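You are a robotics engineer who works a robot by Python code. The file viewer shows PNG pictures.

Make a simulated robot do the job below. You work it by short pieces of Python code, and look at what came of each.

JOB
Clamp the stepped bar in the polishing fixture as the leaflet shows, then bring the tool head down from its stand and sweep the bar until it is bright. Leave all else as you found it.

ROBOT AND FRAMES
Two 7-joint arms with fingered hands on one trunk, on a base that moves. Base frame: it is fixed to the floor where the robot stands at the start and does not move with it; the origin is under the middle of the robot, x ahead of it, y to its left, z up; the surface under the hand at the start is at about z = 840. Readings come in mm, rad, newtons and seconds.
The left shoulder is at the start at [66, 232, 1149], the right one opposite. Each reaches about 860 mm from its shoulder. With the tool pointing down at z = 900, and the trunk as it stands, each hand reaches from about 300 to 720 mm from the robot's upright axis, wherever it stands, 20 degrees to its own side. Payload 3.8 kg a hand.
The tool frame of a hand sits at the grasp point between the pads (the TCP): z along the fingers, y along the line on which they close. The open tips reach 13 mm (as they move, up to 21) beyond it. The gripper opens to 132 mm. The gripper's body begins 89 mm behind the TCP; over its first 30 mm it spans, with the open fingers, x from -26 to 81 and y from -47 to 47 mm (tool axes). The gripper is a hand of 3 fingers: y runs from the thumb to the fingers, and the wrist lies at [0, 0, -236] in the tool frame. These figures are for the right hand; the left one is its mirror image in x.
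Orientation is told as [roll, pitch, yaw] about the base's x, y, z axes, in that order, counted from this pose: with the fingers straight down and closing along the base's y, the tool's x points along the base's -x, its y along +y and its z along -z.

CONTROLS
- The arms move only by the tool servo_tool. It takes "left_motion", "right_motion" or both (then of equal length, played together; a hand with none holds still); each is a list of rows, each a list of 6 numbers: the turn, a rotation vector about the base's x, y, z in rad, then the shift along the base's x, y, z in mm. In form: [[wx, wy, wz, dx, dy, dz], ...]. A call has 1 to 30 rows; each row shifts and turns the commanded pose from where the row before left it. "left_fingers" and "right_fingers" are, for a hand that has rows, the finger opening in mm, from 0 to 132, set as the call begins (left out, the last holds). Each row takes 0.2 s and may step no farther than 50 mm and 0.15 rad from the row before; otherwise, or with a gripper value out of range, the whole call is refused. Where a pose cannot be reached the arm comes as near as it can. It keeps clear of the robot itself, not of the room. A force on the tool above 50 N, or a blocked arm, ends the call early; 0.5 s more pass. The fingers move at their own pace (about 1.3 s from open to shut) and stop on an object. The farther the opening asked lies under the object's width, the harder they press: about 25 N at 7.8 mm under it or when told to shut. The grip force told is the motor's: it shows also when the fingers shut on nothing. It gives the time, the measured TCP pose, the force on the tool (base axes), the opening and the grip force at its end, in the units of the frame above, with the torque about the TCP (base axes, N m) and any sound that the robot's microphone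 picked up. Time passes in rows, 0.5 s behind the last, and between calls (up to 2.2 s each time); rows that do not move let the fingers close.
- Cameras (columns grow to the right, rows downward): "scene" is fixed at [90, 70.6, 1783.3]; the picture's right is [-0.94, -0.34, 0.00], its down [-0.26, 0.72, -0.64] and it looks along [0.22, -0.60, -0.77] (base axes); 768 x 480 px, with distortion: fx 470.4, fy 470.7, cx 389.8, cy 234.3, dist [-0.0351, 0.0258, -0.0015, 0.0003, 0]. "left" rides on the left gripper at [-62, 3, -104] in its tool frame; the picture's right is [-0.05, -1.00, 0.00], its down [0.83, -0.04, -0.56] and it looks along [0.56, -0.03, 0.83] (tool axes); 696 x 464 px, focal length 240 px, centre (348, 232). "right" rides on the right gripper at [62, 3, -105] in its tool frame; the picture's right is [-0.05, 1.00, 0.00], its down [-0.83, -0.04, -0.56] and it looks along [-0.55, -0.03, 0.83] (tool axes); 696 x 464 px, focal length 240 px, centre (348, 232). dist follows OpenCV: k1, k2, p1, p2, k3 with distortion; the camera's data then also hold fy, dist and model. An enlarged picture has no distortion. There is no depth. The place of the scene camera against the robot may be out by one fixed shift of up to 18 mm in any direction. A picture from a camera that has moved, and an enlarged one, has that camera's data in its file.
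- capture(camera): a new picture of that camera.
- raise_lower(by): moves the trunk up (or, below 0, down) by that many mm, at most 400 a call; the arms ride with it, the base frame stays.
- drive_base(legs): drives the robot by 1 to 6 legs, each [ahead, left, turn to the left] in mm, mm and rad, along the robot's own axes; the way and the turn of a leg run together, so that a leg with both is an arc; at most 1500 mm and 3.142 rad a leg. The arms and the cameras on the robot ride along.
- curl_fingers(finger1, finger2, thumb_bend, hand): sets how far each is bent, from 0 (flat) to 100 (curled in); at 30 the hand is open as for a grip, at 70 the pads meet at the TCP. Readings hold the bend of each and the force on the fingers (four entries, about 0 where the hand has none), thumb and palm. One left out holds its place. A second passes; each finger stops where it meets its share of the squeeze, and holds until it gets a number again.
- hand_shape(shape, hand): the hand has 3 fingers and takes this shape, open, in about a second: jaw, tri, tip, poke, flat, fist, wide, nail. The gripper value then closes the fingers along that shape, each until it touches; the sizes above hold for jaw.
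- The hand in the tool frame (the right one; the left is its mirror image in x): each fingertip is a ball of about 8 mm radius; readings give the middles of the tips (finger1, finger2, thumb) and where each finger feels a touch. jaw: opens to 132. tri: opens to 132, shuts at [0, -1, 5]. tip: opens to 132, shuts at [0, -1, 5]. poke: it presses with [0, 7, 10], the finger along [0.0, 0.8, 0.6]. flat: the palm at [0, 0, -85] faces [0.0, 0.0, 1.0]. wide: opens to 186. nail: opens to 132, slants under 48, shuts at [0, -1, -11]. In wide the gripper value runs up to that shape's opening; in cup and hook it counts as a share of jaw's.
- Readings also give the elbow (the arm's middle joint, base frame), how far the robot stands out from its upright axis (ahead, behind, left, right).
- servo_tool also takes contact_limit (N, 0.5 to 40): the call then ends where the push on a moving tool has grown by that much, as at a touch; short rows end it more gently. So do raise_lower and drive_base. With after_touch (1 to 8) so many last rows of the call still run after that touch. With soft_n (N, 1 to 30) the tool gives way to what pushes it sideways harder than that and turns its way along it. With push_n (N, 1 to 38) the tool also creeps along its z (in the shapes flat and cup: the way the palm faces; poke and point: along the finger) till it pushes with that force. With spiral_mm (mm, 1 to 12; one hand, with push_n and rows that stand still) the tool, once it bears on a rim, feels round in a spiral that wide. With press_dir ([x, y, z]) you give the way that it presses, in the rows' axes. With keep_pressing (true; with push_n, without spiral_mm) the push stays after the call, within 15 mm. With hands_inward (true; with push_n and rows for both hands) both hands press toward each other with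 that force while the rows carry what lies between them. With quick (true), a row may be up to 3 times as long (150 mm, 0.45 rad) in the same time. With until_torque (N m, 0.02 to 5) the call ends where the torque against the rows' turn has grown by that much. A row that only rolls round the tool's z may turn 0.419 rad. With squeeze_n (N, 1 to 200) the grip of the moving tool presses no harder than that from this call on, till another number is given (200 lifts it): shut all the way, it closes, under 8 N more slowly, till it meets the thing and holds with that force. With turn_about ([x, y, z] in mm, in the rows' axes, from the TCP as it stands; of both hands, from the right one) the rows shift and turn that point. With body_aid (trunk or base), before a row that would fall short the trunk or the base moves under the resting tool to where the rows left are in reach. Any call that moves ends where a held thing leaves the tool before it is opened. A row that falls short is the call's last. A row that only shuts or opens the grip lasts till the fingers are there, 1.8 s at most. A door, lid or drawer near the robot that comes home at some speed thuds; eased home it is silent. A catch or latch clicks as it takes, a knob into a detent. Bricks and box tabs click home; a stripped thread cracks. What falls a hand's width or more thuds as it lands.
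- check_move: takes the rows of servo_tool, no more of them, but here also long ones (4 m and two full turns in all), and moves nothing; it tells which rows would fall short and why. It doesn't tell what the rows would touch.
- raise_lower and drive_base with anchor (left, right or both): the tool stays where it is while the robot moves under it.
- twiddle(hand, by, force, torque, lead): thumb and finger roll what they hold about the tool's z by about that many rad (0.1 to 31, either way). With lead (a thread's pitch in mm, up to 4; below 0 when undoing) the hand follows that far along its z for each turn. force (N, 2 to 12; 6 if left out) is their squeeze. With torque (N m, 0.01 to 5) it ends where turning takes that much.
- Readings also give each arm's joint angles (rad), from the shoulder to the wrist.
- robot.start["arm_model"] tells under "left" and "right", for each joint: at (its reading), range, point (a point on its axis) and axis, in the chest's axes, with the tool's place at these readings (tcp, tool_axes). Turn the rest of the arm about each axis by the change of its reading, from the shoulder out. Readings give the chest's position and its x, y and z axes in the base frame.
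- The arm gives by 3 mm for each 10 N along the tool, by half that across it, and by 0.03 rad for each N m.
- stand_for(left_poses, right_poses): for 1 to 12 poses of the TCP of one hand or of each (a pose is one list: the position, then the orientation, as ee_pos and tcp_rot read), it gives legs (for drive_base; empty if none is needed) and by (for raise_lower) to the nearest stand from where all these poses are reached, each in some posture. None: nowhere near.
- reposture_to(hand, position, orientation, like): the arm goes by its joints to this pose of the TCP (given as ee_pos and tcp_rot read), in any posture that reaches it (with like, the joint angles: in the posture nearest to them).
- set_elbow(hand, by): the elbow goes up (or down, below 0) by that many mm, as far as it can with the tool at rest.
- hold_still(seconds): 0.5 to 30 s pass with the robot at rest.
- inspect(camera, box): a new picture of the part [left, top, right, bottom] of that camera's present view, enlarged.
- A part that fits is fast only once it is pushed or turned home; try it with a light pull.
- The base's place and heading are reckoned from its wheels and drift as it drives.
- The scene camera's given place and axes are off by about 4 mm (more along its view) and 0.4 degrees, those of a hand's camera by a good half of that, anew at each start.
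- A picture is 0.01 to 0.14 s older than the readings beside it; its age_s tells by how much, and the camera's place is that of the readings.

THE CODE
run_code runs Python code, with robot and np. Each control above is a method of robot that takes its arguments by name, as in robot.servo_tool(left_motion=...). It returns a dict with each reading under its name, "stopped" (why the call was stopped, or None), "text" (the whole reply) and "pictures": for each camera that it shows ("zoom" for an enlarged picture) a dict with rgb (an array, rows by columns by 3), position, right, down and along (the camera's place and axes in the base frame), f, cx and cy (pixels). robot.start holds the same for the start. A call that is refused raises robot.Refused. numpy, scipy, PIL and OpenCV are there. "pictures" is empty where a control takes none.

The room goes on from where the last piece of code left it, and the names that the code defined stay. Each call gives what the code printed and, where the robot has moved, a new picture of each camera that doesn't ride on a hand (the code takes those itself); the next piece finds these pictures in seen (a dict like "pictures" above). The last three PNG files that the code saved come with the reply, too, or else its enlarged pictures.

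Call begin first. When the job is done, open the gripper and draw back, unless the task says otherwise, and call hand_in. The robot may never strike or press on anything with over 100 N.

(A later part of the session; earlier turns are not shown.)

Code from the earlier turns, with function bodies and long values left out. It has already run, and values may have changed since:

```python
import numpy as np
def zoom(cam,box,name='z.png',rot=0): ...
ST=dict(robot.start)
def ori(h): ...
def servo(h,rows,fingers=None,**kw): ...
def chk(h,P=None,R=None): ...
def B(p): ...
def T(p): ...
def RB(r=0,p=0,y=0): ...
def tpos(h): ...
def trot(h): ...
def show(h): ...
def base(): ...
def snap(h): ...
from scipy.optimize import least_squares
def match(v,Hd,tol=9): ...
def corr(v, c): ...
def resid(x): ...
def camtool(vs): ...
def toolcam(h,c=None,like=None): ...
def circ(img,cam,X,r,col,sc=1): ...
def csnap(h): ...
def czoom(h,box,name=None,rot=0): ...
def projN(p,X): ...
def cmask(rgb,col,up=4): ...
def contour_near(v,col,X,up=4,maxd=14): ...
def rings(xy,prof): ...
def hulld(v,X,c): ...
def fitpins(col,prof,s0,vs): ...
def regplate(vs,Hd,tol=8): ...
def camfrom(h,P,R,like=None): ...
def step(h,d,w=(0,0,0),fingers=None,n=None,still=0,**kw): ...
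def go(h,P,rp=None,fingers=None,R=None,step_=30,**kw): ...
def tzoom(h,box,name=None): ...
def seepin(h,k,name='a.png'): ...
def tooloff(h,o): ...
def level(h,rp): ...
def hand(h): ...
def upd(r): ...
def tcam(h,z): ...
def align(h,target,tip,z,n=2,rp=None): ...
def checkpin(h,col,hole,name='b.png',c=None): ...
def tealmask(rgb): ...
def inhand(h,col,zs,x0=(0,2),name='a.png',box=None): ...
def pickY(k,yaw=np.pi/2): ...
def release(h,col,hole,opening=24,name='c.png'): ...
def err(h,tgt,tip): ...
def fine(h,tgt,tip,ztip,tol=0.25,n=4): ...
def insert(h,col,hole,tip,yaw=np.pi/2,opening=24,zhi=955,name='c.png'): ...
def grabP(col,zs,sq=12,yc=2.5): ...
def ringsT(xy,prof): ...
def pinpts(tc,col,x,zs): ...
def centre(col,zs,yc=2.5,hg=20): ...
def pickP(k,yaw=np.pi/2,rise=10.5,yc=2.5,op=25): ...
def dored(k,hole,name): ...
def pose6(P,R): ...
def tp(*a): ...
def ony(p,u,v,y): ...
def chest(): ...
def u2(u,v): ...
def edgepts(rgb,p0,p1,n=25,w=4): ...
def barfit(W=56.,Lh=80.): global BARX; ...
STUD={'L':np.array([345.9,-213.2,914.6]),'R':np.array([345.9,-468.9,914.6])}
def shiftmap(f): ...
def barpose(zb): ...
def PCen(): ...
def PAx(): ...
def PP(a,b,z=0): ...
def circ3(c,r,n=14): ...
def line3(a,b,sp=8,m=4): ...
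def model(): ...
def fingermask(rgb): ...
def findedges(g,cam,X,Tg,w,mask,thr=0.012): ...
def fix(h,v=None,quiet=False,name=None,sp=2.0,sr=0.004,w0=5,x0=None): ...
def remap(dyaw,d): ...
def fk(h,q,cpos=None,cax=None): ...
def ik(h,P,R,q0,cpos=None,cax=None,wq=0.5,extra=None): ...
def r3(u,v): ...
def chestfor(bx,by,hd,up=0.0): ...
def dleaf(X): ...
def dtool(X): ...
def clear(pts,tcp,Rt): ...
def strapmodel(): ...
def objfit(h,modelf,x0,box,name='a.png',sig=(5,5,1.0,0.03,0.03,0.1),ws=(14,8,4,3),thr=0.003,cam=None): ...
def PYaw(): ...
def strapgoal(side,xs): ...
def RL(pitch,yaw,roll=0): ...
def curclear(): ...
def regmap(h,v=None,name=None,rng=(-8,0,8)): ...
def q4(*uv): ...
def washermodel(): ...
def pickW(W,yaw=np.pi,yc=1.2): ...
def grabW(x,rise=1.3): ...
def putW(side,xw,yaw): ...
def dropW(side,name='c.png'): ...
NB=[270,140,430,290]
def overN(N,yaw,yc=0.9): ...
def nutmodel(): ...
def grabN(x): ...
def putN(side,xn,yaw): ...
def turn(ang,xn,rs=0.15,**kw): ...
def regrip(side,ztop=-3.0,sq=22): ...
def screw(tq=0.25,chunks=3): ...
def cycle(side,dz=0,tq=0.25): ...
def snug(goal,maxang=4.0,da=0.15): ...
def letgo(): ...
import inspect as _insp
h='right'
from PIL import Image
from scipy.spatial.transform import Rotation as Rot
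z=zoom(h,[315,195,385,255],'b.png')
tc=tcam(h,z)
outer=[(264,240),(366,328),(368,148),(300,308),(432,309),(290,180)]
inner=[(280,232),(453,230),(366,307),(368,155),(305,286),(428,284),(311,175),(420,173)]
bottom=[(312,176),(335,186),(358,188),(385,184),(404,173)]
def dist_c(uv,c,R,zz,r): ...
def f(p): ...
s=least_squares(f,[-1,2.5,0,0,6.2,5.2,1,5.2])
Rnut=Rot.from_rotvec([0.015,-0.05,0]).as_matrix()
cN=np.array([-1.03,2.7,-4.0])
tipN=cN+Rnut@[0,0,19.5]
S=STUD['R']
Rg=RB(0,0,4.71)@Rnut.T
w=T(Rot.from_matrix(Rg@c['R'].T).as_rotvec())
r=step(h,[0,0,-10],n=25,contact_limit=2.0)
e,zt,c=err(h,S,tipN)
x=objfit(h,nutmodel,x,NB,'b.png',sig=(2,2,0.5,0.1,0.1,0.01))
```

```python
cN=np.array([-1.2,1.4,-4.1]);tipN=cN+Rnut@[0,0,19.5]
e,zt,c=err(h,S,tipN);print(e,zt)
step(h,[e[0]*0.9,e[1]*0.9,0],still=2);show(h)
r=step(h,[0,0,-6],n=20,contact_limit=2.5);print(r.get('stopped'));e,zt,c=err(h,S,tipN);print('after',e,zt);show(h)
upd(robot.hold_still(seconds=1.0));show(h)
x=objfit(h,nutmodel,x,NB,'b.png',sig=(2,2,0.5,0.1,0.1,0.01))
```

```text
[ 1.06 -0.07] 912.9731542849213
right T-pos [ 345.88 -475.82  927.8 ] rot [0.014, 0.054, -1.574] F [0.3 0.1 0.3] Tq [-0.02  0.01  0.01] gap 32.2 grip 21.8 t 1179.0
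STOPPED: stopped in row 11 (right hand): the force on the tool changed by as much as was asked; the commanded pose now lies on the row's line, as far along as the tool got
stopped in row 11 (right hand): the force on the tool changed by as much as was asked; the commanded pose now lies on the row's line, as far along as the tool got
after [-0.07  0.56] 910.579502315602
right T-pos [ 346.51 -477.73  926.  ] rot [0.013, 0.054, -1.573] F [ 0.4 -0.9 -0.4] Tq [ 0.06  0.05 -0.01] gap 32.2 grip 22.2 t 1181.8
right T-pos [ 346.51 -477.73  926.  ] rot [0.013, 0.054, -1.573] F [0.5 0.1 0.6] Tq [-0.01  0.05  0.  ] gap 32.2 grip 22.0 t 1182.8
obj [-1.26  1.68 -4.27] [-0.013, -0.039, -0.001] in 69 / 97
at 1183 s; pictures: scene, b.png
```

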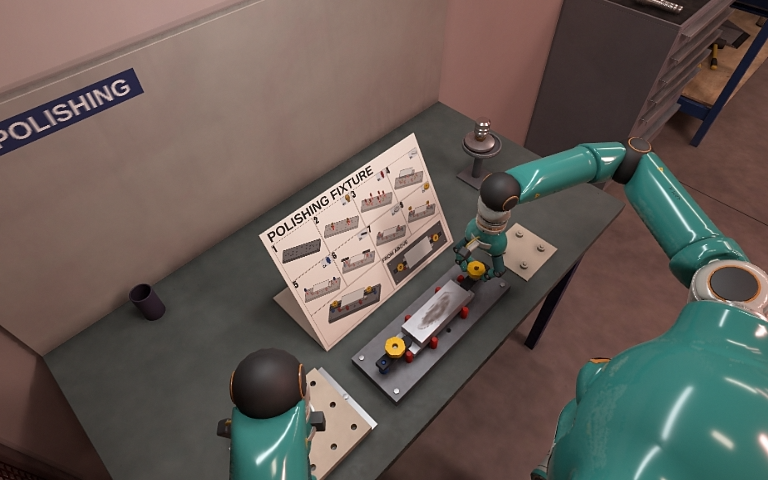

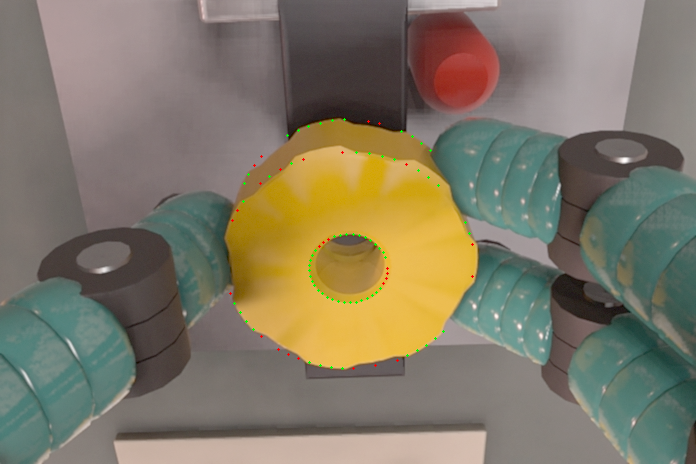

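```python
for i in range(3):
    r=turn(1.45,[-1.5,1.4],push_n=3,until_torque=0.25);show(h);print(ST['right_joint angles'][6])
    if r.get('stopped'): break
x=objfit(h,nutmodel,x,NB,'b.png',sig=(2,2,0.5,0.1,0.1,0.01))
step(h,[0,0,1.0],still=3);show(h)
step(h,[0,0,1.0],still=3);show(h)
step(h,[0,0,0.7],still=3);show(h)
```

```text
right T-pos [ 348.86 -477.34  925.1 ] rot [0.009, 0.053, -3.03] F [ 0.9 -0.   1.4] Tq [ 0.04 -0.01  0.05] gap 32.2 grip 21.9 t 1185.4
-0.433
right T-pos [ 350.55 -480.63  925.3 ] rot [0.01, 0.056, 1.805] F [1.6 1.7 3.4] Tq [-0.01  0.02  0.01] gap 32.3 grip 21.2 t 1187.8
0.995
right T-pos [ 348.38 -481.16  925.4 ] rot [0.014, 0.049, 0.359] F [ 1.4 -2.4  1.3] Tq [ 0.02 -0.02  0.  ] gap 32.5 grip 21.8 t 1190.2
2.396
obj [-1.56  1.67 -4.27] [-0.018, -0.037, -0.001] in 62 / 95
right T-pos [ 348.38 -481.16  925.4 ] rot [0.016, 0.048, 0.355] F [ 2.6 -1.1  1.7] Tq [-0.    0.01  0.03] gap 32.5 grip 21.9 t 1191.1
right T-pos [ 348.29 -481.2   925.6 ] rot [0.016, 0.048, 0.355] F [ 2.3 -1.2 -0.2] Tq [0.01 0.   0.05] gap 32.5 grip 21.7 t 1192.0
right T-pos [ 348.29 -481.2   925.7 ] rot [0.017, 0.051, 0.354] F [ 2.5 -0.1 -2.6] Tq [0.02 0.01 0.08] gap 32.5 grip 21.9 t 1192.9
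at 1193 s; pictures: scene, b.png
```

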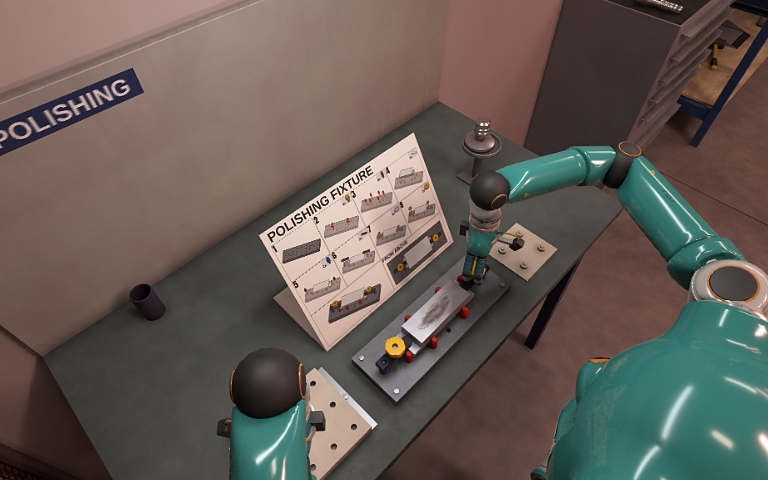

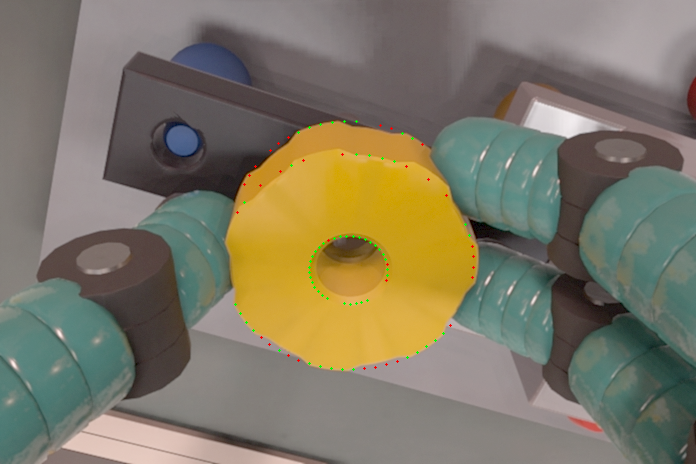

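```python
step(h,[0.4,0,-0.7],still=1);show(h)
servo(h,[[0]*6]*3,48)
go(h,tpos(h),(0,0,trot(h)[2]))
regrip('R');done=screw(0.25)
x=objfit(h,nutmodel,[0,1,-3.7,0,0,0],NB,'b.png',sig=(2,2,2,0.1,0.1,0.01));print('top',tpos(h)[2]-x[2],'j7',ST['right_joint angles'][6],done)
```

```text
right T-pos [ 348.29 -481.2   925.6 ] rot [0.016, 0.049, 0.356] F [ 2.7 -0.7 -1.4] Tq [ 0.01 -0.03  0.03] gap 32.5 grip 21.7 t 1193.4
obj [-1.6   1.59  4.45] [-0.0, 0.0, -0.0] in 73 / 115
right T-pos [ 347.15 -479.63  926.4 ] rot [-0.001, 0.002, -0.8] F [-0.3  0.7  0.6] Tq [ 0.03 -0.04 -0.02] gap 31.5 grip 22.3 t 1204.2
right T-pos [ 347.4 -477.   925.4] rot [-0.003, 0.004, -2.616] F [-1.4  2.3  2.3] Tq [0.01 0.02 0.02] gap 32.0 grip 22.1 t 1207.3
right T-pos [ 347.72 -478.72  924.8 ] rot [-0.005, 0.005, 1.852] F [0.6 0.4 2.1] Tq [-0.    0.05  0.01] gap 31.4 grip 22.0 t 1210.3
right T-pos [ 347.54 -479.78  923.9 ] rot [-0.003, -0.003, 0.034] F [ 0.2 -1.4  3.4] Tq [0.   0.   0.06] gap 31.1 grip 21.8 t 1213.4
obj [-0.33  0.97 -4.52] [-0.021, 0.019, 0.0] in 66 / 94
top 928.4208745782088 j7 2.749 False
at 1213 s; pictures: scene, b.png
```

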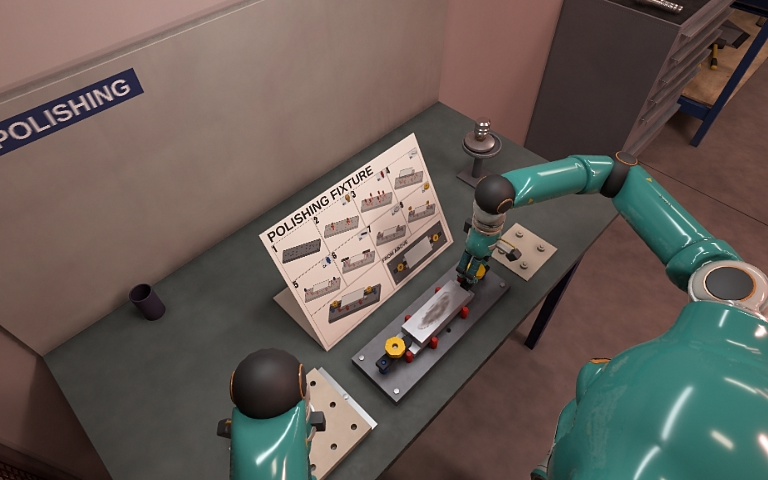

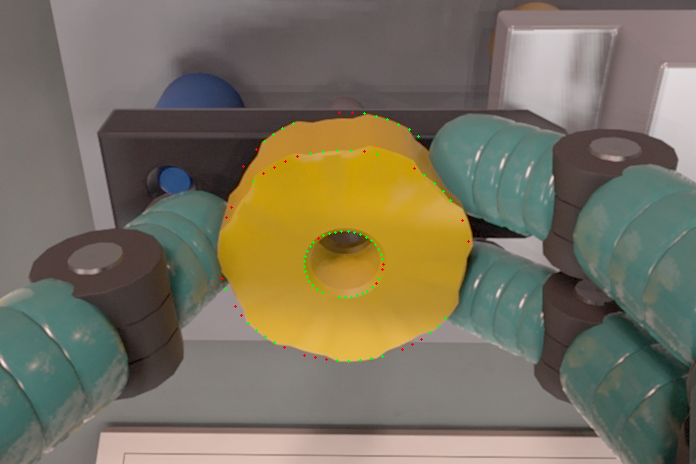

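```python
for k in range(3):
    done=cycle('R');print('cycle',k,done,ST['right_wrist_torque'])
    if done or ST['right_wrist_torque'][2]>0.17: break
```

```text
obj [-0.42  0.71  3.83] [-0.0, 0.0, -0.0] in 71 / 111
right T-pos [ 347.25 -478.38  923.5 ] rot [-0.003, 0.006, -0.801] F [-0.5  0.1 -0.7] Tq [ 0.02 -0.02 -0.04] gap 30.6 grip 15.8 t 1225.1
right T-pos [ 347.01 -477.61  921.6 ] rot [0.003, 0.006, -2.622] F [ 0.5 -0.1  2.5] Tq [-0.01 -0.01  0.03] gap 31.5 grip 22.0 t 1228.2
right T-pos [ 348.42 -478.08  921.8 ] rot [0.005, 0.006, 1.85] F [ 0.5 -1.3  0.7] Tq [-0.02  0.    0.03] gap 31.4 grip 16.2 t 1231.3
right T-pos [ 347.51 -479.47  921.4 ] rot [0.002, 0.006, 0.031] F [ 0.7 -0.7  3.2] Tq [-0.02 -0.01  0.04] gap 31.0 grip 18.8 t 1234.4
obj [-0.2   0.43 -5.29] [-0.042, -0.009, 0.0] in 67 / 100
top 926.6904870753432 j7 2.744
cycle 0 False [-0.02, 0.0, 0.04]
obj [-1.15  0.55  3.15] [0.0, 0.0, 0.0] in 74 / 113
right T-pos [ 347.56 -480.32  920.5 ] rot [-0.003, 0.001, -0.801] F [ 1.   0.4 -0.2] Tq [ 0.09 -0.   -0.03] gap 32.5 grip 15.4 t 1246.3
right T-pos [ 345.74 -478.94  920.1 ] rot [-0.005, 0.004, -2.619] F [-2.4  1.4  1.9] Tq [ 0.03 -0.03  0.05] gap 32.5 grip 22.0 t 1249.4
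right T-pos [ 347.89 -476.89  920.1 ] rot [-0.001, 0.006, 1.844] F [1.6 2.5 2.1] Tq [ 0.   -0.03  0.06] gap 32.5 grip 21.6 t 1252.5
right T-pos [ 349.9  -479.17  919.  ] rot [-0.007, 0.005, 0.026] F [ 2.  -1.6  1.2] Tq [0.02 0.05 0.06] gap 32.5 grip 21.8 t 1255.5
obj [ 0.19  0.44 -4.65] [-0.011, -0.018, 0.0] in 68 / 100
top 923.6486134576305 j7 2.749
cycle 1 False [0.04, 0.04, 0.06]
obj [-1.48 -1.18  2.34] [0.0, -0.0, 0.0] in 64 / 113
right T-pos [ 347.64 -480.73  917.9 ] rot [-0.004, -0.003, -0.801] F [-0.7  0.3  0.9] Tq [-0.02 -0.01 -0.01] gap 32.7 grip 22.3 t 1266.5
right T-pos [ 347.   -477.84  917.7 ] rot [-0.006, -0.005, -2.618] F [-0.9  1.9  2.8] Tq [ 0.02 -0.    0.01] gap 32.7 grip 22.3 t 1269.6
right T-pos [ 347.69 -478.4   917.6 ] rot [-0.007, -0.005, 1.847] F [1.3 1.1 1.9] Tq [-0.    0.01  0.07] gap 32.7 grip 21.9 t 1272.7
right T-pos [ 347.77 -479.79  918.  ] rot [-0.005, -0.007, 0.035] F [ 1.  -0.5  2.9] Tq [ 0.04 -0.02  0.22] gap 32.6 grip 22.1 t 1276.1
obj [-0.42  0.24 -6.48] [-0.043, -0.002, 0.0] in 69 / 102
top 924.482240361201 j7 2.742
cycle 2 False [0.03, -0.03, 0.22]
at 1276 s; pictures: scene, b.png
```

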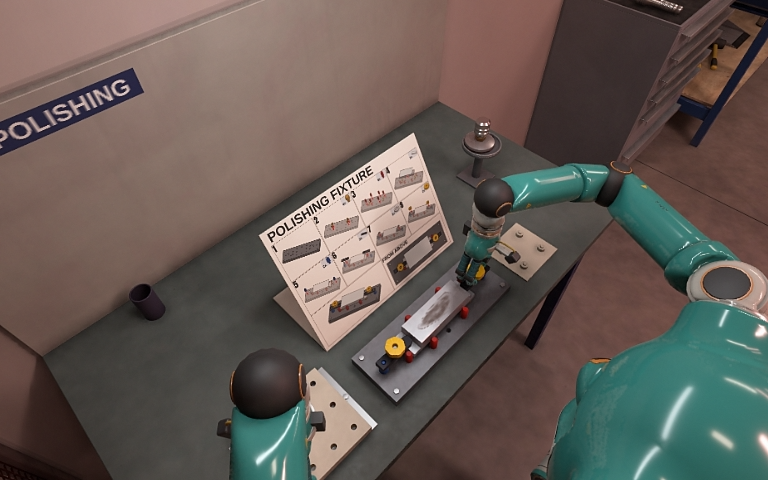

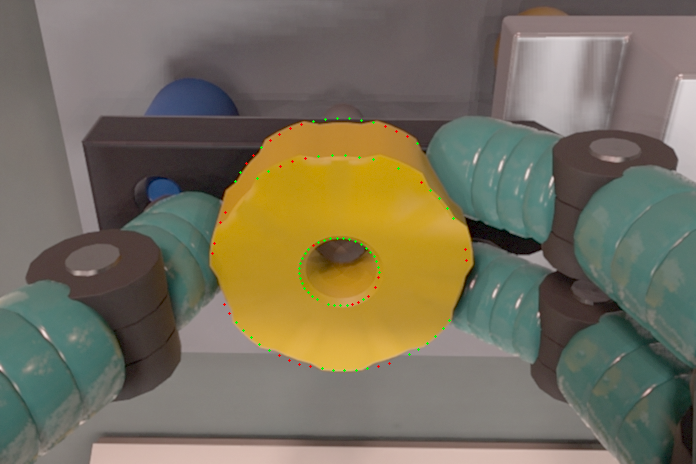

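```python
turn(-0.03,[0,1.0]);step(h,[0,0,0.6]);servo(h,[[0]*6]*3,48);step(h,[0,0,1.8])
regrip('R',sq=25)
hist=snug(0.8,maxang=4.0,da=0.2)
x=objfit(h,nutmodel,[0,1,-3.7,0,0,0],NB,'b.png',sig=(2,2,2,0.1,0.1,0.01));print('top',tpos(h)[2]-x[2],'j7',ST['right_joint angles'][6])
```

```text
obj [-1.27 -0.01  3.13] [0.0, 0.0, 0.0] in 67 / 108
right T-pos [ 347.27 -481.88  917.3 ] rot [0.002, -0.004, -0.792] F [-0.2 -0.2  1.1] Tq [-0.03  0.09  0.04] gap 31.7 grip 17.7 t 1287.9
(0.2, 0.24, [-0.6, -0.3, -0.4])
(0.4, 0.34, [-3.4, -2.1, -0.2])
(0.6, 0.34, [-2.6, -0.2, 0.0])
(0.8, 0.41, [-3.2, -1.4, -0.4])
(1.0, 0.44, [-2.3, -1.6, -0.6])
(1.2, 0.54, [-2.7, -0.2, 0.8])
(1.4, 0.58, [-5.0, -2.0, -0.7])
(1.6, 0.62, [-6.1, -2.4, 0.1])
(1.8, 0.77, [-6.6, -1.9, 0.0])
(2.0, 0.48, [-15.7, -3.7, 0.4])
(2.2, 0.7, [-18.3, 0.7, -0.3])
(2.4, 0.41, [-20.7, 5.1, -0.3])
(2.6, 0.32, [-17.7, 9.5, 0.3])
(2.8, 0.18, [-16.1, 12.2, -1.1])
(3.0, 0.22, [-13.5, 15.8, -0.4])
(3.2, 0.1, [-10.1, 19.6, 0.6])
(3.4, 0.1, [-5.5, 20.4, 0.7])
(3.6, 0.14, [-4.9, 19.1, 0.4])
(3.8, 0.13, [-3.1, 17.9, -1.3])
(4.0, 0.18, [-1.0, 17.3, -0.5])
 tips [[11.8, 2.0, 2.5], [-12.4, -1.2, 1.2], [0.4, -2.3, 1.1]] ff [0.1, 0.0, 0.1, 0.0, 27.7, 0.0] touch [None, None, [0.3, -5.1, -1.1]]
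obj [-0.89  0.4  -3.87] [-0.01, 0.028, 0.0] in 18 / 26
top 924.474783314932 j7 1.391
at 1318 s; pictures: scene, b.png
```

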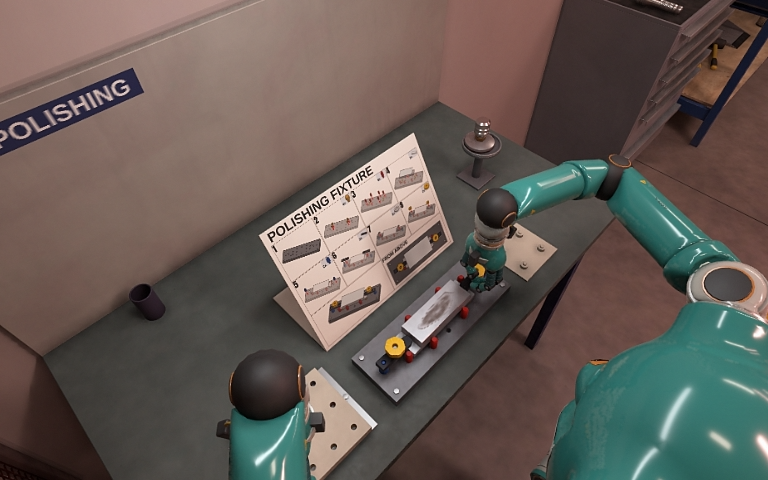

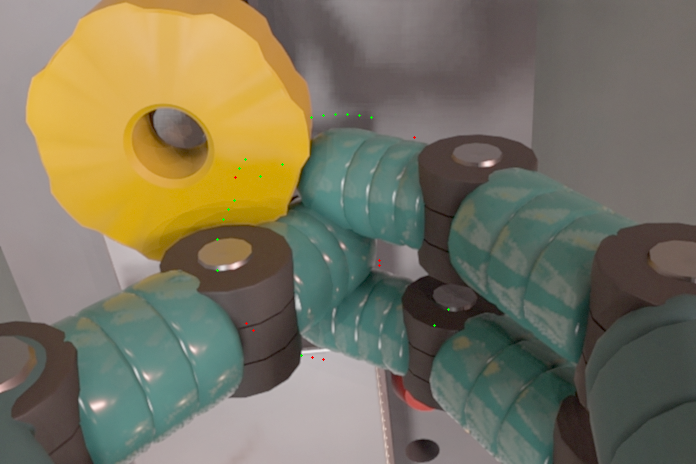

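```python
show(h)
F=T(ST[h+'_ft_force'])
step(h,[F[0]*0.25,F[1]*0.25,0.5],n=2,still=1);show(h)
F=T(ST[h+'_ft_force'])
if np.linalg.norm(F)>3: step(h,[F[0]*0.3,F[1]*0.3,0.5],n=2,still=1);show(h)
hand(h)
v=snap(h);Image.fromarray(v['rgb']).save('c.png')
```

```text
right T-pos [ 326.25 -455.89  920.6 ] rot [-0.003, -0.002, 1.495] F [-1.6 11.3  2.3] Tq [-0.   -0.04  0.11] gap 0.0 grip 25.6 t 1318.2
right T-pos [ 326.12 -455.84  920.7 ] rot [-0.003, -0.001, 1.491] F [-0.9  6.   0.2] Tq [-0.02  0.    0.05] gap 0.0 grip 25.3 t 1318.9
right T-pos [ 325.81 -455.65  920.5 ] rot [0.0, 0.002, 1.489] F [-0.4  1.6  1.1] Tq [-0.02  0.    0.02] gap 0.0 grip 18.9 t 1319.9
 tips [[11.8, 2.0, 2.5], [-12.4, -1.2, 1.2], [-0.3, -2.9, 0.2]] ff [0.1, 0.0, 0.0, 0.0, 0.0, 0.0] touch None
at 1320 s; pictures: scene, c.png
```

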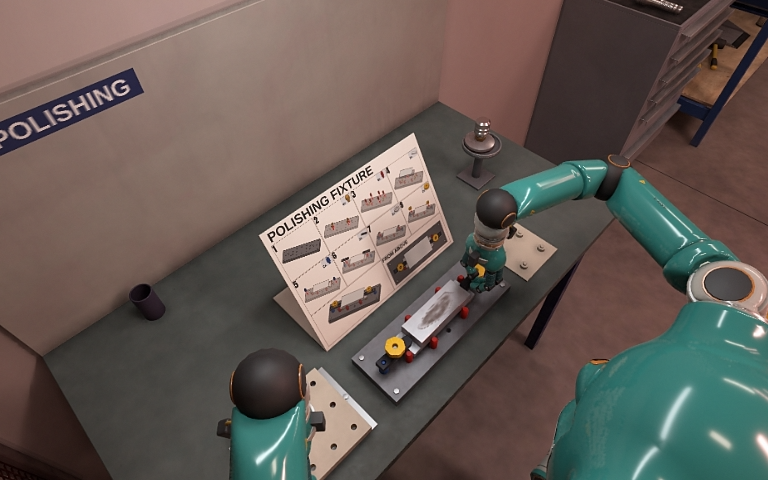

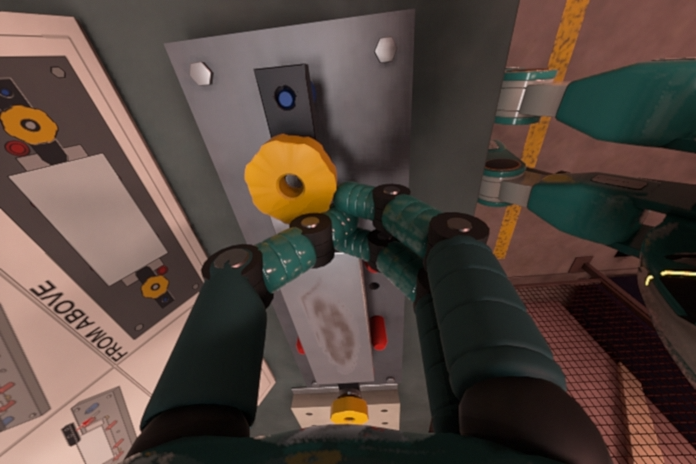

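```python
step(h,[-1.5,1.5,3],n=2)
r=step(h,[0,0,45],n=6,contact_limit=6);print(r.get('stopped'));show(h)
go(h,np.array([348,-500,990.]),(0,0,1.57),fingers=50)
c=fix(h,name='a.png')
z=tzoom(h,[250,130,450,330],'b.png') if False else zoom(h,[250,130,450,330],'b.png')
```

```text
STOPPED: stopped in row 2 (right hand): the held thing left the tool; the commanded pose is now the measured one
None
right T-pos [ 326.13 -455.62  963.6 ] rot [0.001, 0.002, 1.489] F [ 0.1  0.1 -0.5] Tq [-0.01  0.03 -0.03] gap 0.0 grip 25.1 t 1323.6
fix n 107 / 132 tcp [ 345.91 -499.3   990.8 ] rot [0.0004, 0.0016, 1.5694] vs read [0.58 1.29 0.5 ] [ 1.4  1.4 -3.6]
at 1325 s; pictures: scene, a.png, b.png
```

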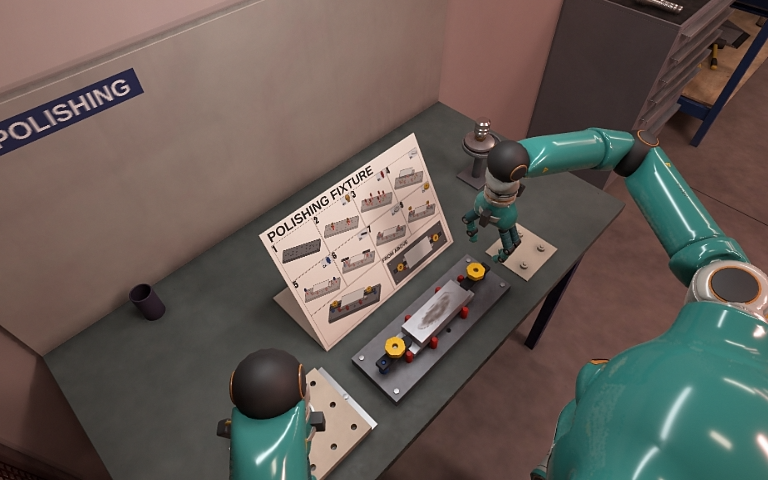

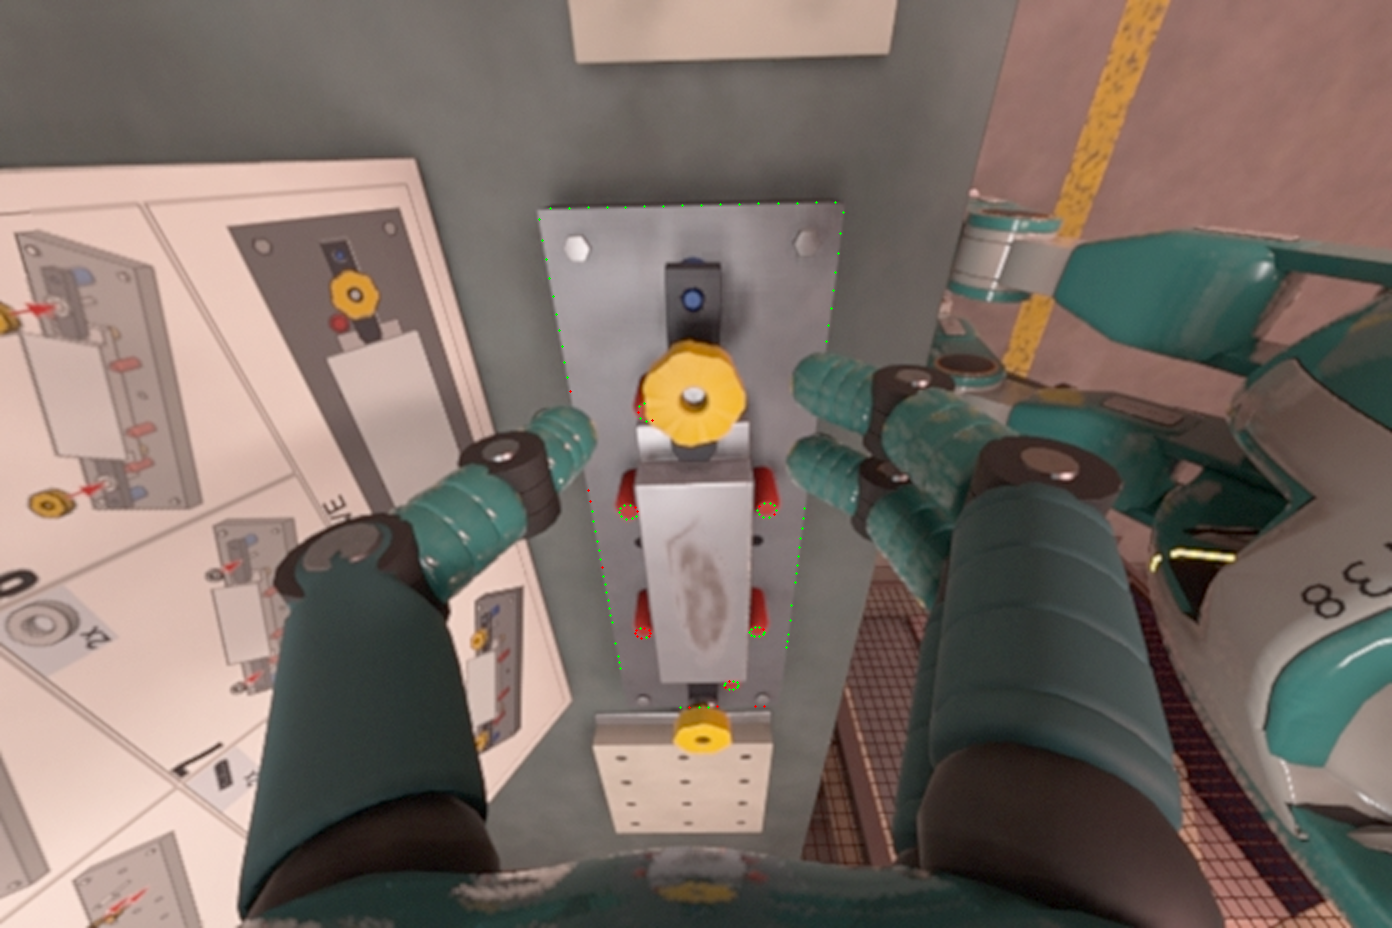

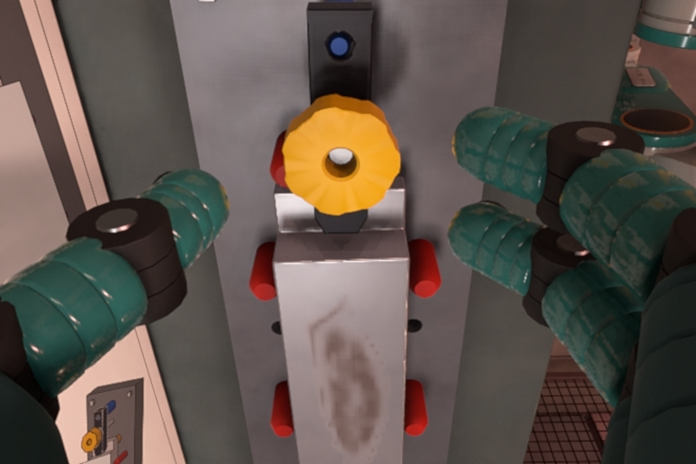

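```python
def snug(goal,maxang=4.0,da=0.15):
    tot=0;hist=[]
    while tot<maxang and ST['right_joint angles'][6]<2.7:
        n=int(np.ceil(da/0.08));ta=ori(h)@np.array([0,1.0,0])
        r=servo(h,[[0,0,-da/n,0,0,0]]*n+[[0]*6]*2,turn_about=list(map(float,ta)));tot+=da
        tq=ST[h+'_wrist_torque'][2];F=T(ST[h+'_ft_force']);hist.append((round(tot,2),tq,F.round(1).tolist(),ST[h+'_gripper_gap'] if h+'_gripper_gap' in ST else None))
        if tq>=goal or r.get('stopped') or np.linalg.norm(F)>7: break
    for a in hist: print(a)
    hand(h);return hist
S=STUD['L']
go(h,np.array([350,-350,985.]),(0,0,3.1))
go(h,np.r_[S[:2],985.],(0,0,4.4))
go(h,np.r_[S[:2],935.],(0,0,4.4),fingers=48);show(h);print(ST['right_joint angles'])
x=objfit(h,nutmodel,[0,0,12,0,0,0],[275,125,425,275],'a.png',sig=(3,3,2,0.005,0.005,0.01),ws=(20,12,6,3))
```

```text
right T-pos [ 353.41 -222.42  935.6 ] rot [0.002, -0.003, -1.884] F [-0.7  0.1  0.1] Tq [-0.01 -0.    0.03] gap 47.5 grip 0.0 t 1331.2
[1.93, 0.316, -1.182, 1.328, -1.599, 1.679, -1.433]
obj [ 0.26  2.06 12.31] [-0.0, 0.0, 0.0] in 69 / 118
at 1331 s; pictures: scene, a.png
```

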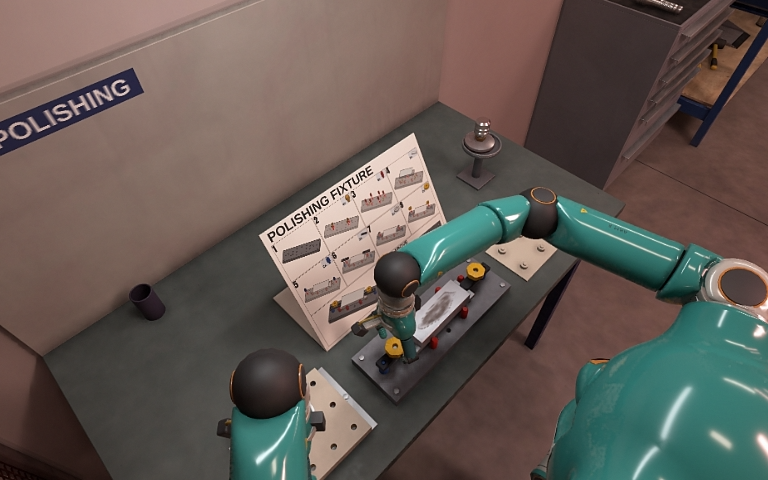

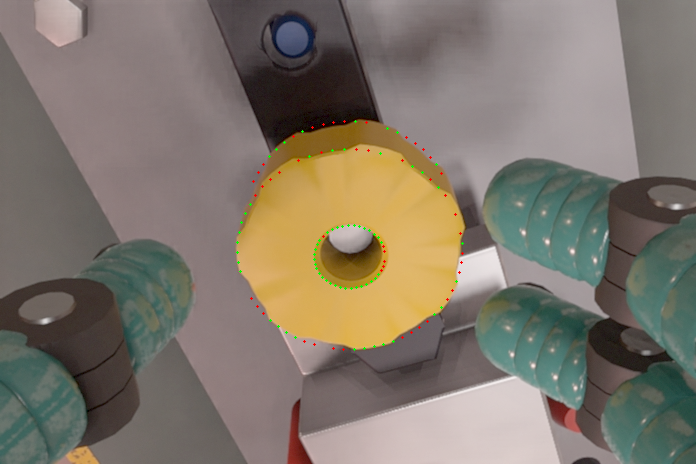

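```python
d=T(ori(h)@np.array([x[0],x[1]-1.0,0]))
step(h,[d[0],d[1],-16.2],n=4,still=1)
servo(h,[[0]*6]*3,0,squeeze_n=28);upd(robot.hold_still(seconds=1.2));show(h);hand(h)
F=T(ST[h+'_ft_force'])
if np.linalg.norm(F[:2])>1.5: step(h,[F[0]*0.17,F[1]*0.17,0],still=2)
hist=snug(0.68,maxang=1.3,da=0.1)
x=objfit(h,nutmodel,[0,1,-3.7,0,0,0],NB,'b.png',sig=(2,2,2,0.1,0.1,0.01));print('top',tpos(h)[2]-x[2],'j7',ST['right_joint angles'][6])
```

```text
right T-pos [ 354.34 -222.78  919.2 ] rot [0.002, -0.001, -1.883] F [-1.1 -1.4 -0.7] Tq [-0.04 -0.02  0.05] gap 31.3 grip 25.3 t 1335.5
 tips [[12.3, 24.0, 5.0], [-12.5, 22.9, 5.7], [-0.3, -24.0, 4.5]] ff [11.7, 11.1, 0.1, 0.1, 23.8, 0.0] touch [[9.6, 18.1, 5.4], [-10.6, 18.0, 5.3], [0.5, -18.9, 4.0]]
(0.1, 0.28, [-0.2, 2.3, 1.4], None)
(0.2, 0.4, [3.0, 4.0, -1.0], None)
(0.3, 0.5, [4.1, 3.7, 0.3], None)
(0.4, 0.54, [4.8, 4.3, 0.1], None)
(0.5, 0.53, [4.9, 4.0, 0.3], None)
(0.6, 0.59, [4.5, 4.5, 0.4], None)
(0.7, 0.63, [6.5, 5.5, -0.1], None)
 tips [[11.9, 20.7, 5.3], [-12.2, 23.9, 5.1], [-0.1, -23.3, 4.0]] ff [19.8, 10.9, 0.0, 0.1, 24.2, 0.0] touch [[9.2, 17.0, 4.2], [-9.5, 20.4, 4.9], [-0.2, -17.8, 4.5]]
obj [-1.96  1.07 -5.15] [0.003, 0.018, -0.0] in 70 / 98
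top 924.2481274596959 j7 -0.757
at 1343 s; pictures: scene, b.png
```

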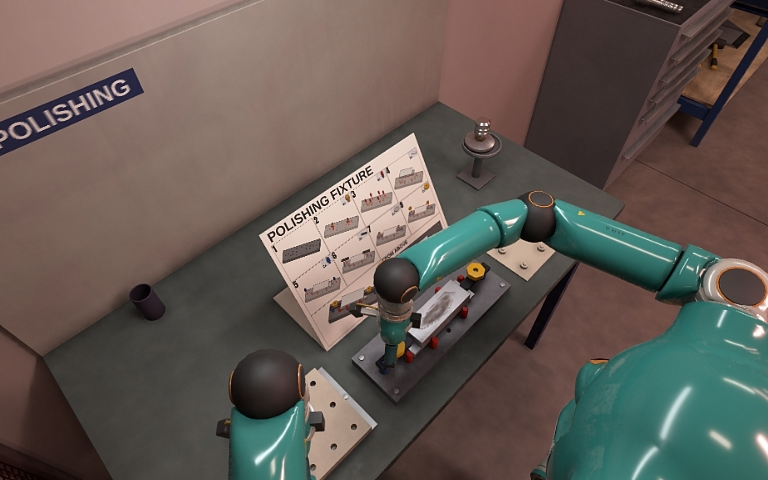

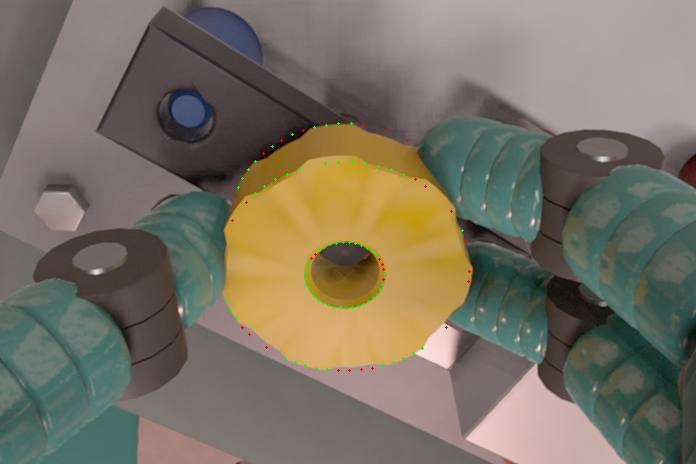

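```python
turn(-0.12,[0,1.0]);servo(h,[[0]*6]*3,48);step(h,[0,0,7],still=1)
x=objfit(h,nutmodel,[0,1.0,3,0,0,0],[275,135,425,275],'a.png',sig=(3,3,2,0.005,0.005,0.01),ws=(20,12,6,3))
d=T(ori(h)@np.array([x[0]-1.0,x[1]-1.0,0]))
step(h,[d[0],d[1],-7],n=2,still=1)
servo(h,[[0]*6]*3,0,squeeze_n=35);upd(robot.hold_still(seconds=1.2));show(h);hand(h)
hist=snug(0.75,maxang=0.85,da=0.1)
x=objfit(h,nutmodel,[0,1,-3.7,0,0,0],NB,'b.png',sig=(2,2,2,0.1,0.1,0.01))
turn(-0.1,[0,1.0]);servo(h,[[0]*6]*3,50);step(h,[0,0,55],n=4);show(h)
```

```text
obj [0.06 0.59 3.86] [0.0, 0.001, 0.0] in 62 / 111
right T-pos [ 353.99 -222.49  919.1 ] rot [0.004, 0.001, -2.461] F [0.7 0.3 1. ] Tq [-0.01 -0.02 -0.04] gap 31.2 grip 25.6 t 1349.5
 tips [[11.6, 24.3, 4.7], [-12.0, 22.1, 5.5], [0.0, -23.4, 2.8]] ff [12.4, 11.0, 0.0, 0.1, 23.0, 0.0] touch [[9.5, 20.0, 5.1], [-7.2, 17.3, 4.8], [0.3, -17.7, 3.5]]
(0.1, 0.47, [0.6, 0.4, -0.9], None)
(0.2, 0.65, [1.5, 1.2, -0.8], None)
(0.3, 0.67, [3.3, 2.4, -0.1], None)
(0.4, 0.73, [2.8, 2.2, 0.4], None)
(0.5, 0.63, [-1.0, 0.3, -0.2], None)
(0.6, 0.62, [-4.7, -0.7, 0.9], None)
(0.7, 0.82, [-6.8, -0.3, 0.0], None)
 tips [[11.9, 24.4, 5.3], [-12.2, 19.3, 4.0], [0.2, -23.0, 3.1]] ff [20.9, 7.2, 0.1, 0.1, 30.8, 0.0] touch [[9.2, 19.9, 4.7], [-6.6, 15.5, 3.7], [2.1, -18.1, 2.5]]
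obj [ 0.45  1.07 -3.71] [0.011, 0.035, -0.0] in 20 / 42
right T-pos [ 352.61 -221.36  975.4 ] rot [0.002, -0.001, -3.062] F [-0.  -0.2  0.3] Tq [0.   0.02 0.01] gap 50.2 grip 0.0 t 1360.0
at 1360 s; pictures: scene, a.png, b.png
```

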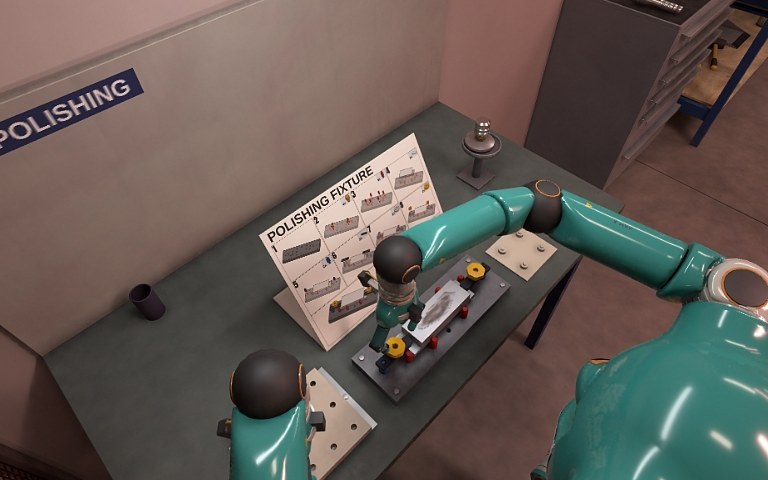

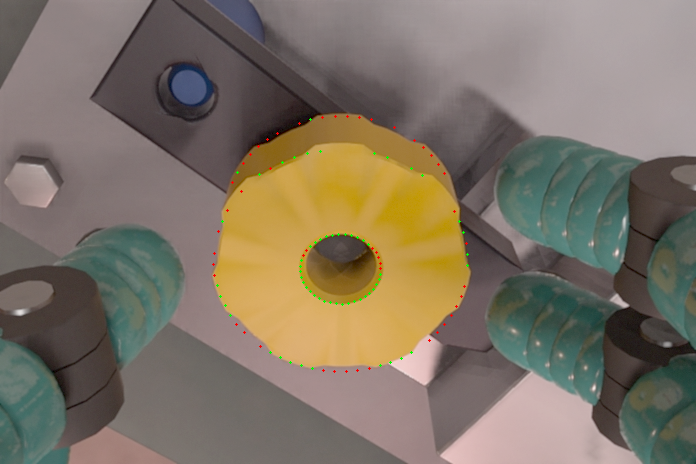

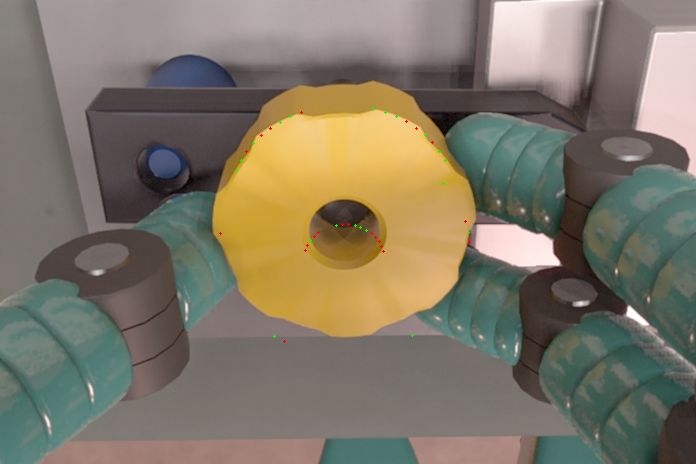

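```python
go(h,np.array([340,-350,1010.]),(0,0,3.14))
go(h,np.array([330,-620,1030.]),(0,0,2.4));show(h)
z=zoom('scene',[340,240,530,410],'a.png')
z=zoom('scene',[250,120,470,360],'b.png')
z=zoom('scene',[440,105,525,200],'c.png')
```

```text
right T-pos [ 330.36 -619.1  1028.6 ] rot [-0.005, -0.006, 2.393] F [-0.4 -0.3 -0.4] Tq [0.01 0.03 0.01] gap 50.2 grip 0.0 t 1364.2
at 1364 s; pictures: scene, a.png, b.png, c.png
```

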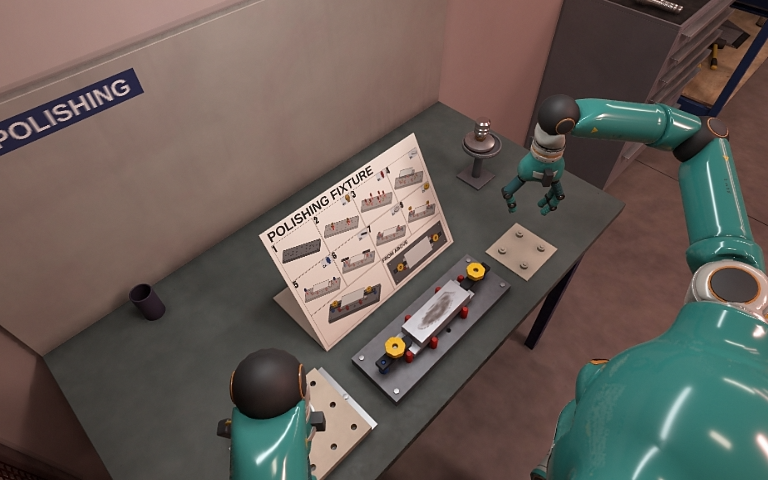

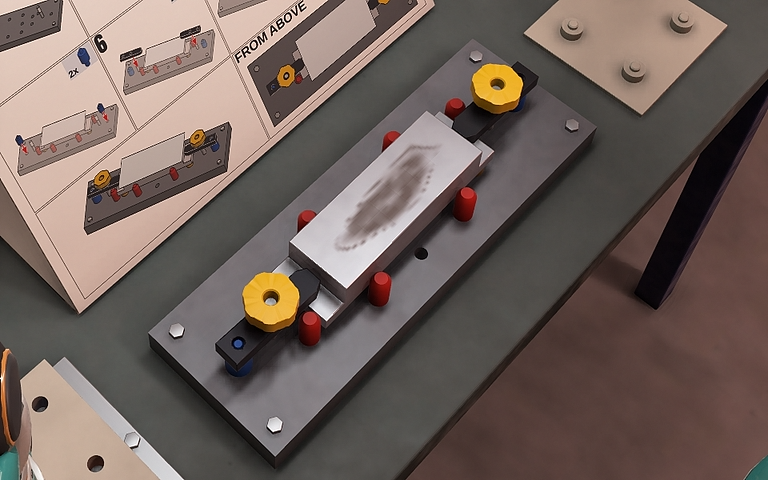

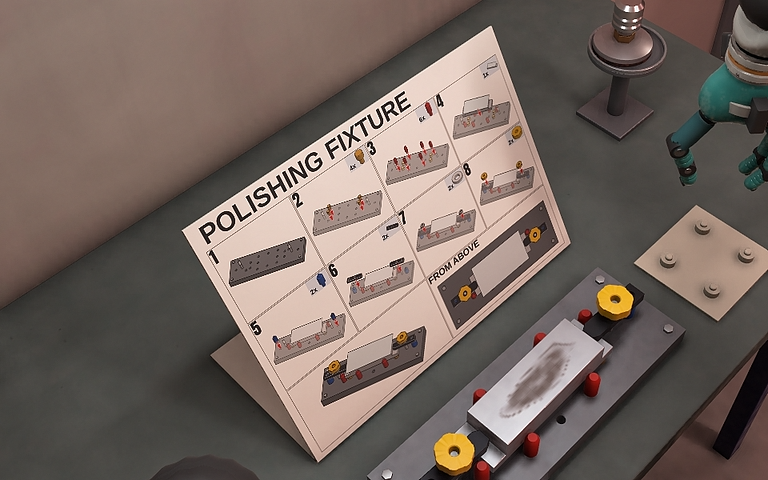

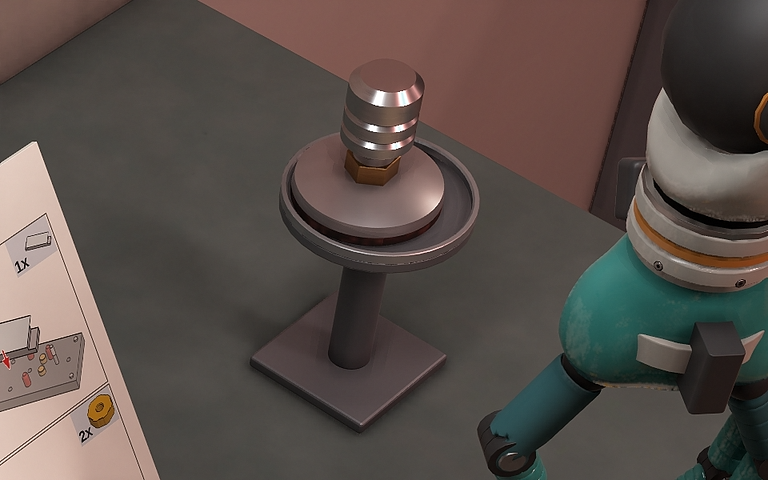

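```python
show('left');print(base(),chest())
chk('left',B(np.array([200,150,1080.])),RB(0,0,0.8))
go('left',np.array([200,150,1080.]),(0,0,0.8));show('left')
go(h,np.array([290,-560,1040.]),(0,0,1.9));show(h)
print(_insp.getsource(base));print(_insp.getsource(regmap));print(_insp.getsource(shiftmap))
print(ST['right_joint angles'],ST['left_joint angles'])
```

```text
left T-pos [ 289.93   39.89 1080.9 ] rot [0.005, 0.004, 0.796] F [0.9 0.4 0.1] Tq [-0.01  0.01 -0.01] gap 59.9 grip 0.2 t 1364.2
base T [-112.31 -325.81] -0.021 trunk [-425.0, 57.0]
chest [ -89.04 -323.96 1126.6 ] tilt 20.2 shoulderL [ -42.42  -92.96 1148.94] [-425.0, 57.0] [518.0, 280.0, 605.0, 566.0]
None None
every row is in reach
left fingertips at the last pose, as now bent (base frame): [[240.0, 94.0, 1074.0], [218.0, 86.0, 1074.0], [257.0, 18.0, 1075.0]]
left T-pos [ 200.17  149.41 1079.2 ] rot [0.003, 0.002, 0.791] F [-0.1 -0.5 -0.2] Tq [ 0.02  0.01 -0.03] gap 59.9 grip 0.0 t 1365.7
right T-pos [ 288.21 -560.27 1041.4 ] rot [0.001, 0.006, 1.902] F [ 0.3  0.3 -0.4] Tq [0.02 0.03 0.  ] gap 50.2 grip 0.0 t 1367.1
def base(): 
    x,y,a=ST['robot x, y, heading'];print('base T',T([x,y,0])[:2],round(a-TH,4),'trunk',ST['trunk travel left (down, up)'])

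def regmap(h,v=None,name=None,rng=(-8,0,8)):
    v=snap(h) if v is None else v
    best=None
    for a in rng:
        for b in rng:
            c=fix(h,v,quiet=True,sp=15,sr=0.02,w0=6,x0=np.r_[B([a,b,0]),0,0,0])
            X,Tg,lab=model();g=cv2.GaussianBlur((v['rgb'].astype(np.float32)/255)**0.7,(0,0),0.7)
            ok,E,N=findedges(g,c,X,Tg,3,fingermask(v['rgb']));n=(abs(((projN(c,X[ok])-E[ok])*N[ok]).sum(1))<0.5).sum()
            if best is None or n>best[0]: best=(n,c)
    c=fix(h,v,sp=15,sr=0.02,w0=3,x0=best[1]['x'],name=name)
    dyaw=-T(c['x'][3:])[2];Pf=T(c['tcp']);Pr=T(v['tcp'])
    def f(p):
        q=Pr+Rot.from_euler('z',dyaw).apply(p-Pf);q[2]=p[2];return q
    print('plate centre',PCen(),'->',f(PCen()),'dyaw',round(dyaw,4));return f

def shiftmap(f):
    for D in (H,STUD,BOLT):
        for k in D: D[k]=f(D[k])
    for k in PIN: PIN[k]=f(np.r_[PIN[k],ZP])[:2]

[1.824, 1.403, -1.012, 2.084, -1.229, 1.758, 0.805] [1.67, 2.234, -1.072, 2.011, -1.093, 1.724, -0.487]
at 1367 s; pictures: scene
```

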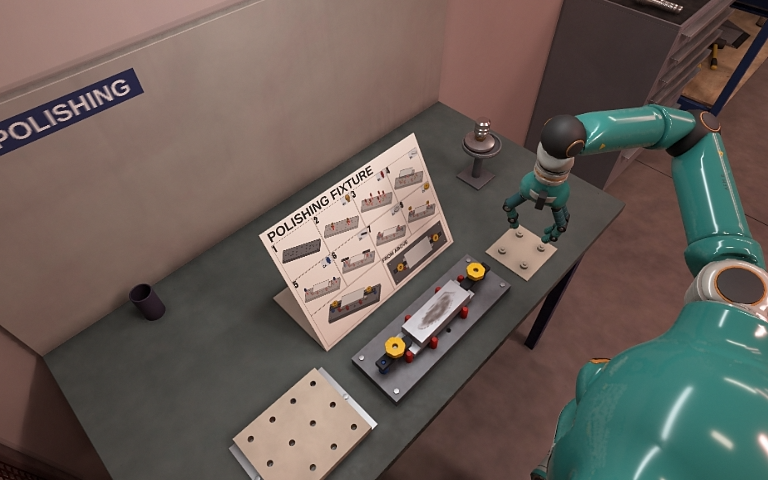

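```python
r=upd(robot.drive_base(legs=[[80,-150,0]]));print(r.get('stopped'));base();show(h);show('left')
go(h,np.array([345,-520,1000.]),(0,0,1.57));show(h)
f=regmap(h,rng=(-10,0,10),name='a.png')
```

```text
None
base T [ -40.65 -474.74] -0.023 trunk [-426.0, 55.0]
right T-pos [ 365.08 -710.59 1040.1 ] rot [0.002, 0.004, 1.903] F [ 0.5  0.8 -0.6] Tq [ 0.03  0.   -0.02] gap 50.2 grip 0.1 t 1369.4
left T-pos [ 276.61   -0.67 1080.2 ] rot [-0.004, 0.002, 0.803] F [-0.3  0.9  0.1] Tq [-0.02 -0.02  0.  ] gap 59.9 grip 0.1 t 1369.4
right T-pos [ 343.18 -519.3  1002.7 ] rot [0.002, 0.007, 1.569] F [-0.3 -0.3  0.8] Tq [ 0.03 -0.03  0.01] gap 50.2 grip 0.0 t 1371.4
fix n 111 / 130 tcp [ 344.09 -519.93 1002.08] rot [0.0038, 0.0054, 1.5684] vs read [ 0.91 -0.63 -0.62] [ 1.6  1.8 -0.6]
plate centre [ 351.27 -350.11  865.2 ] -> [ 350.25 -349.48  865.2 ] dyaw 0.0006
at 1371 s; pictures: scene, a.png
```

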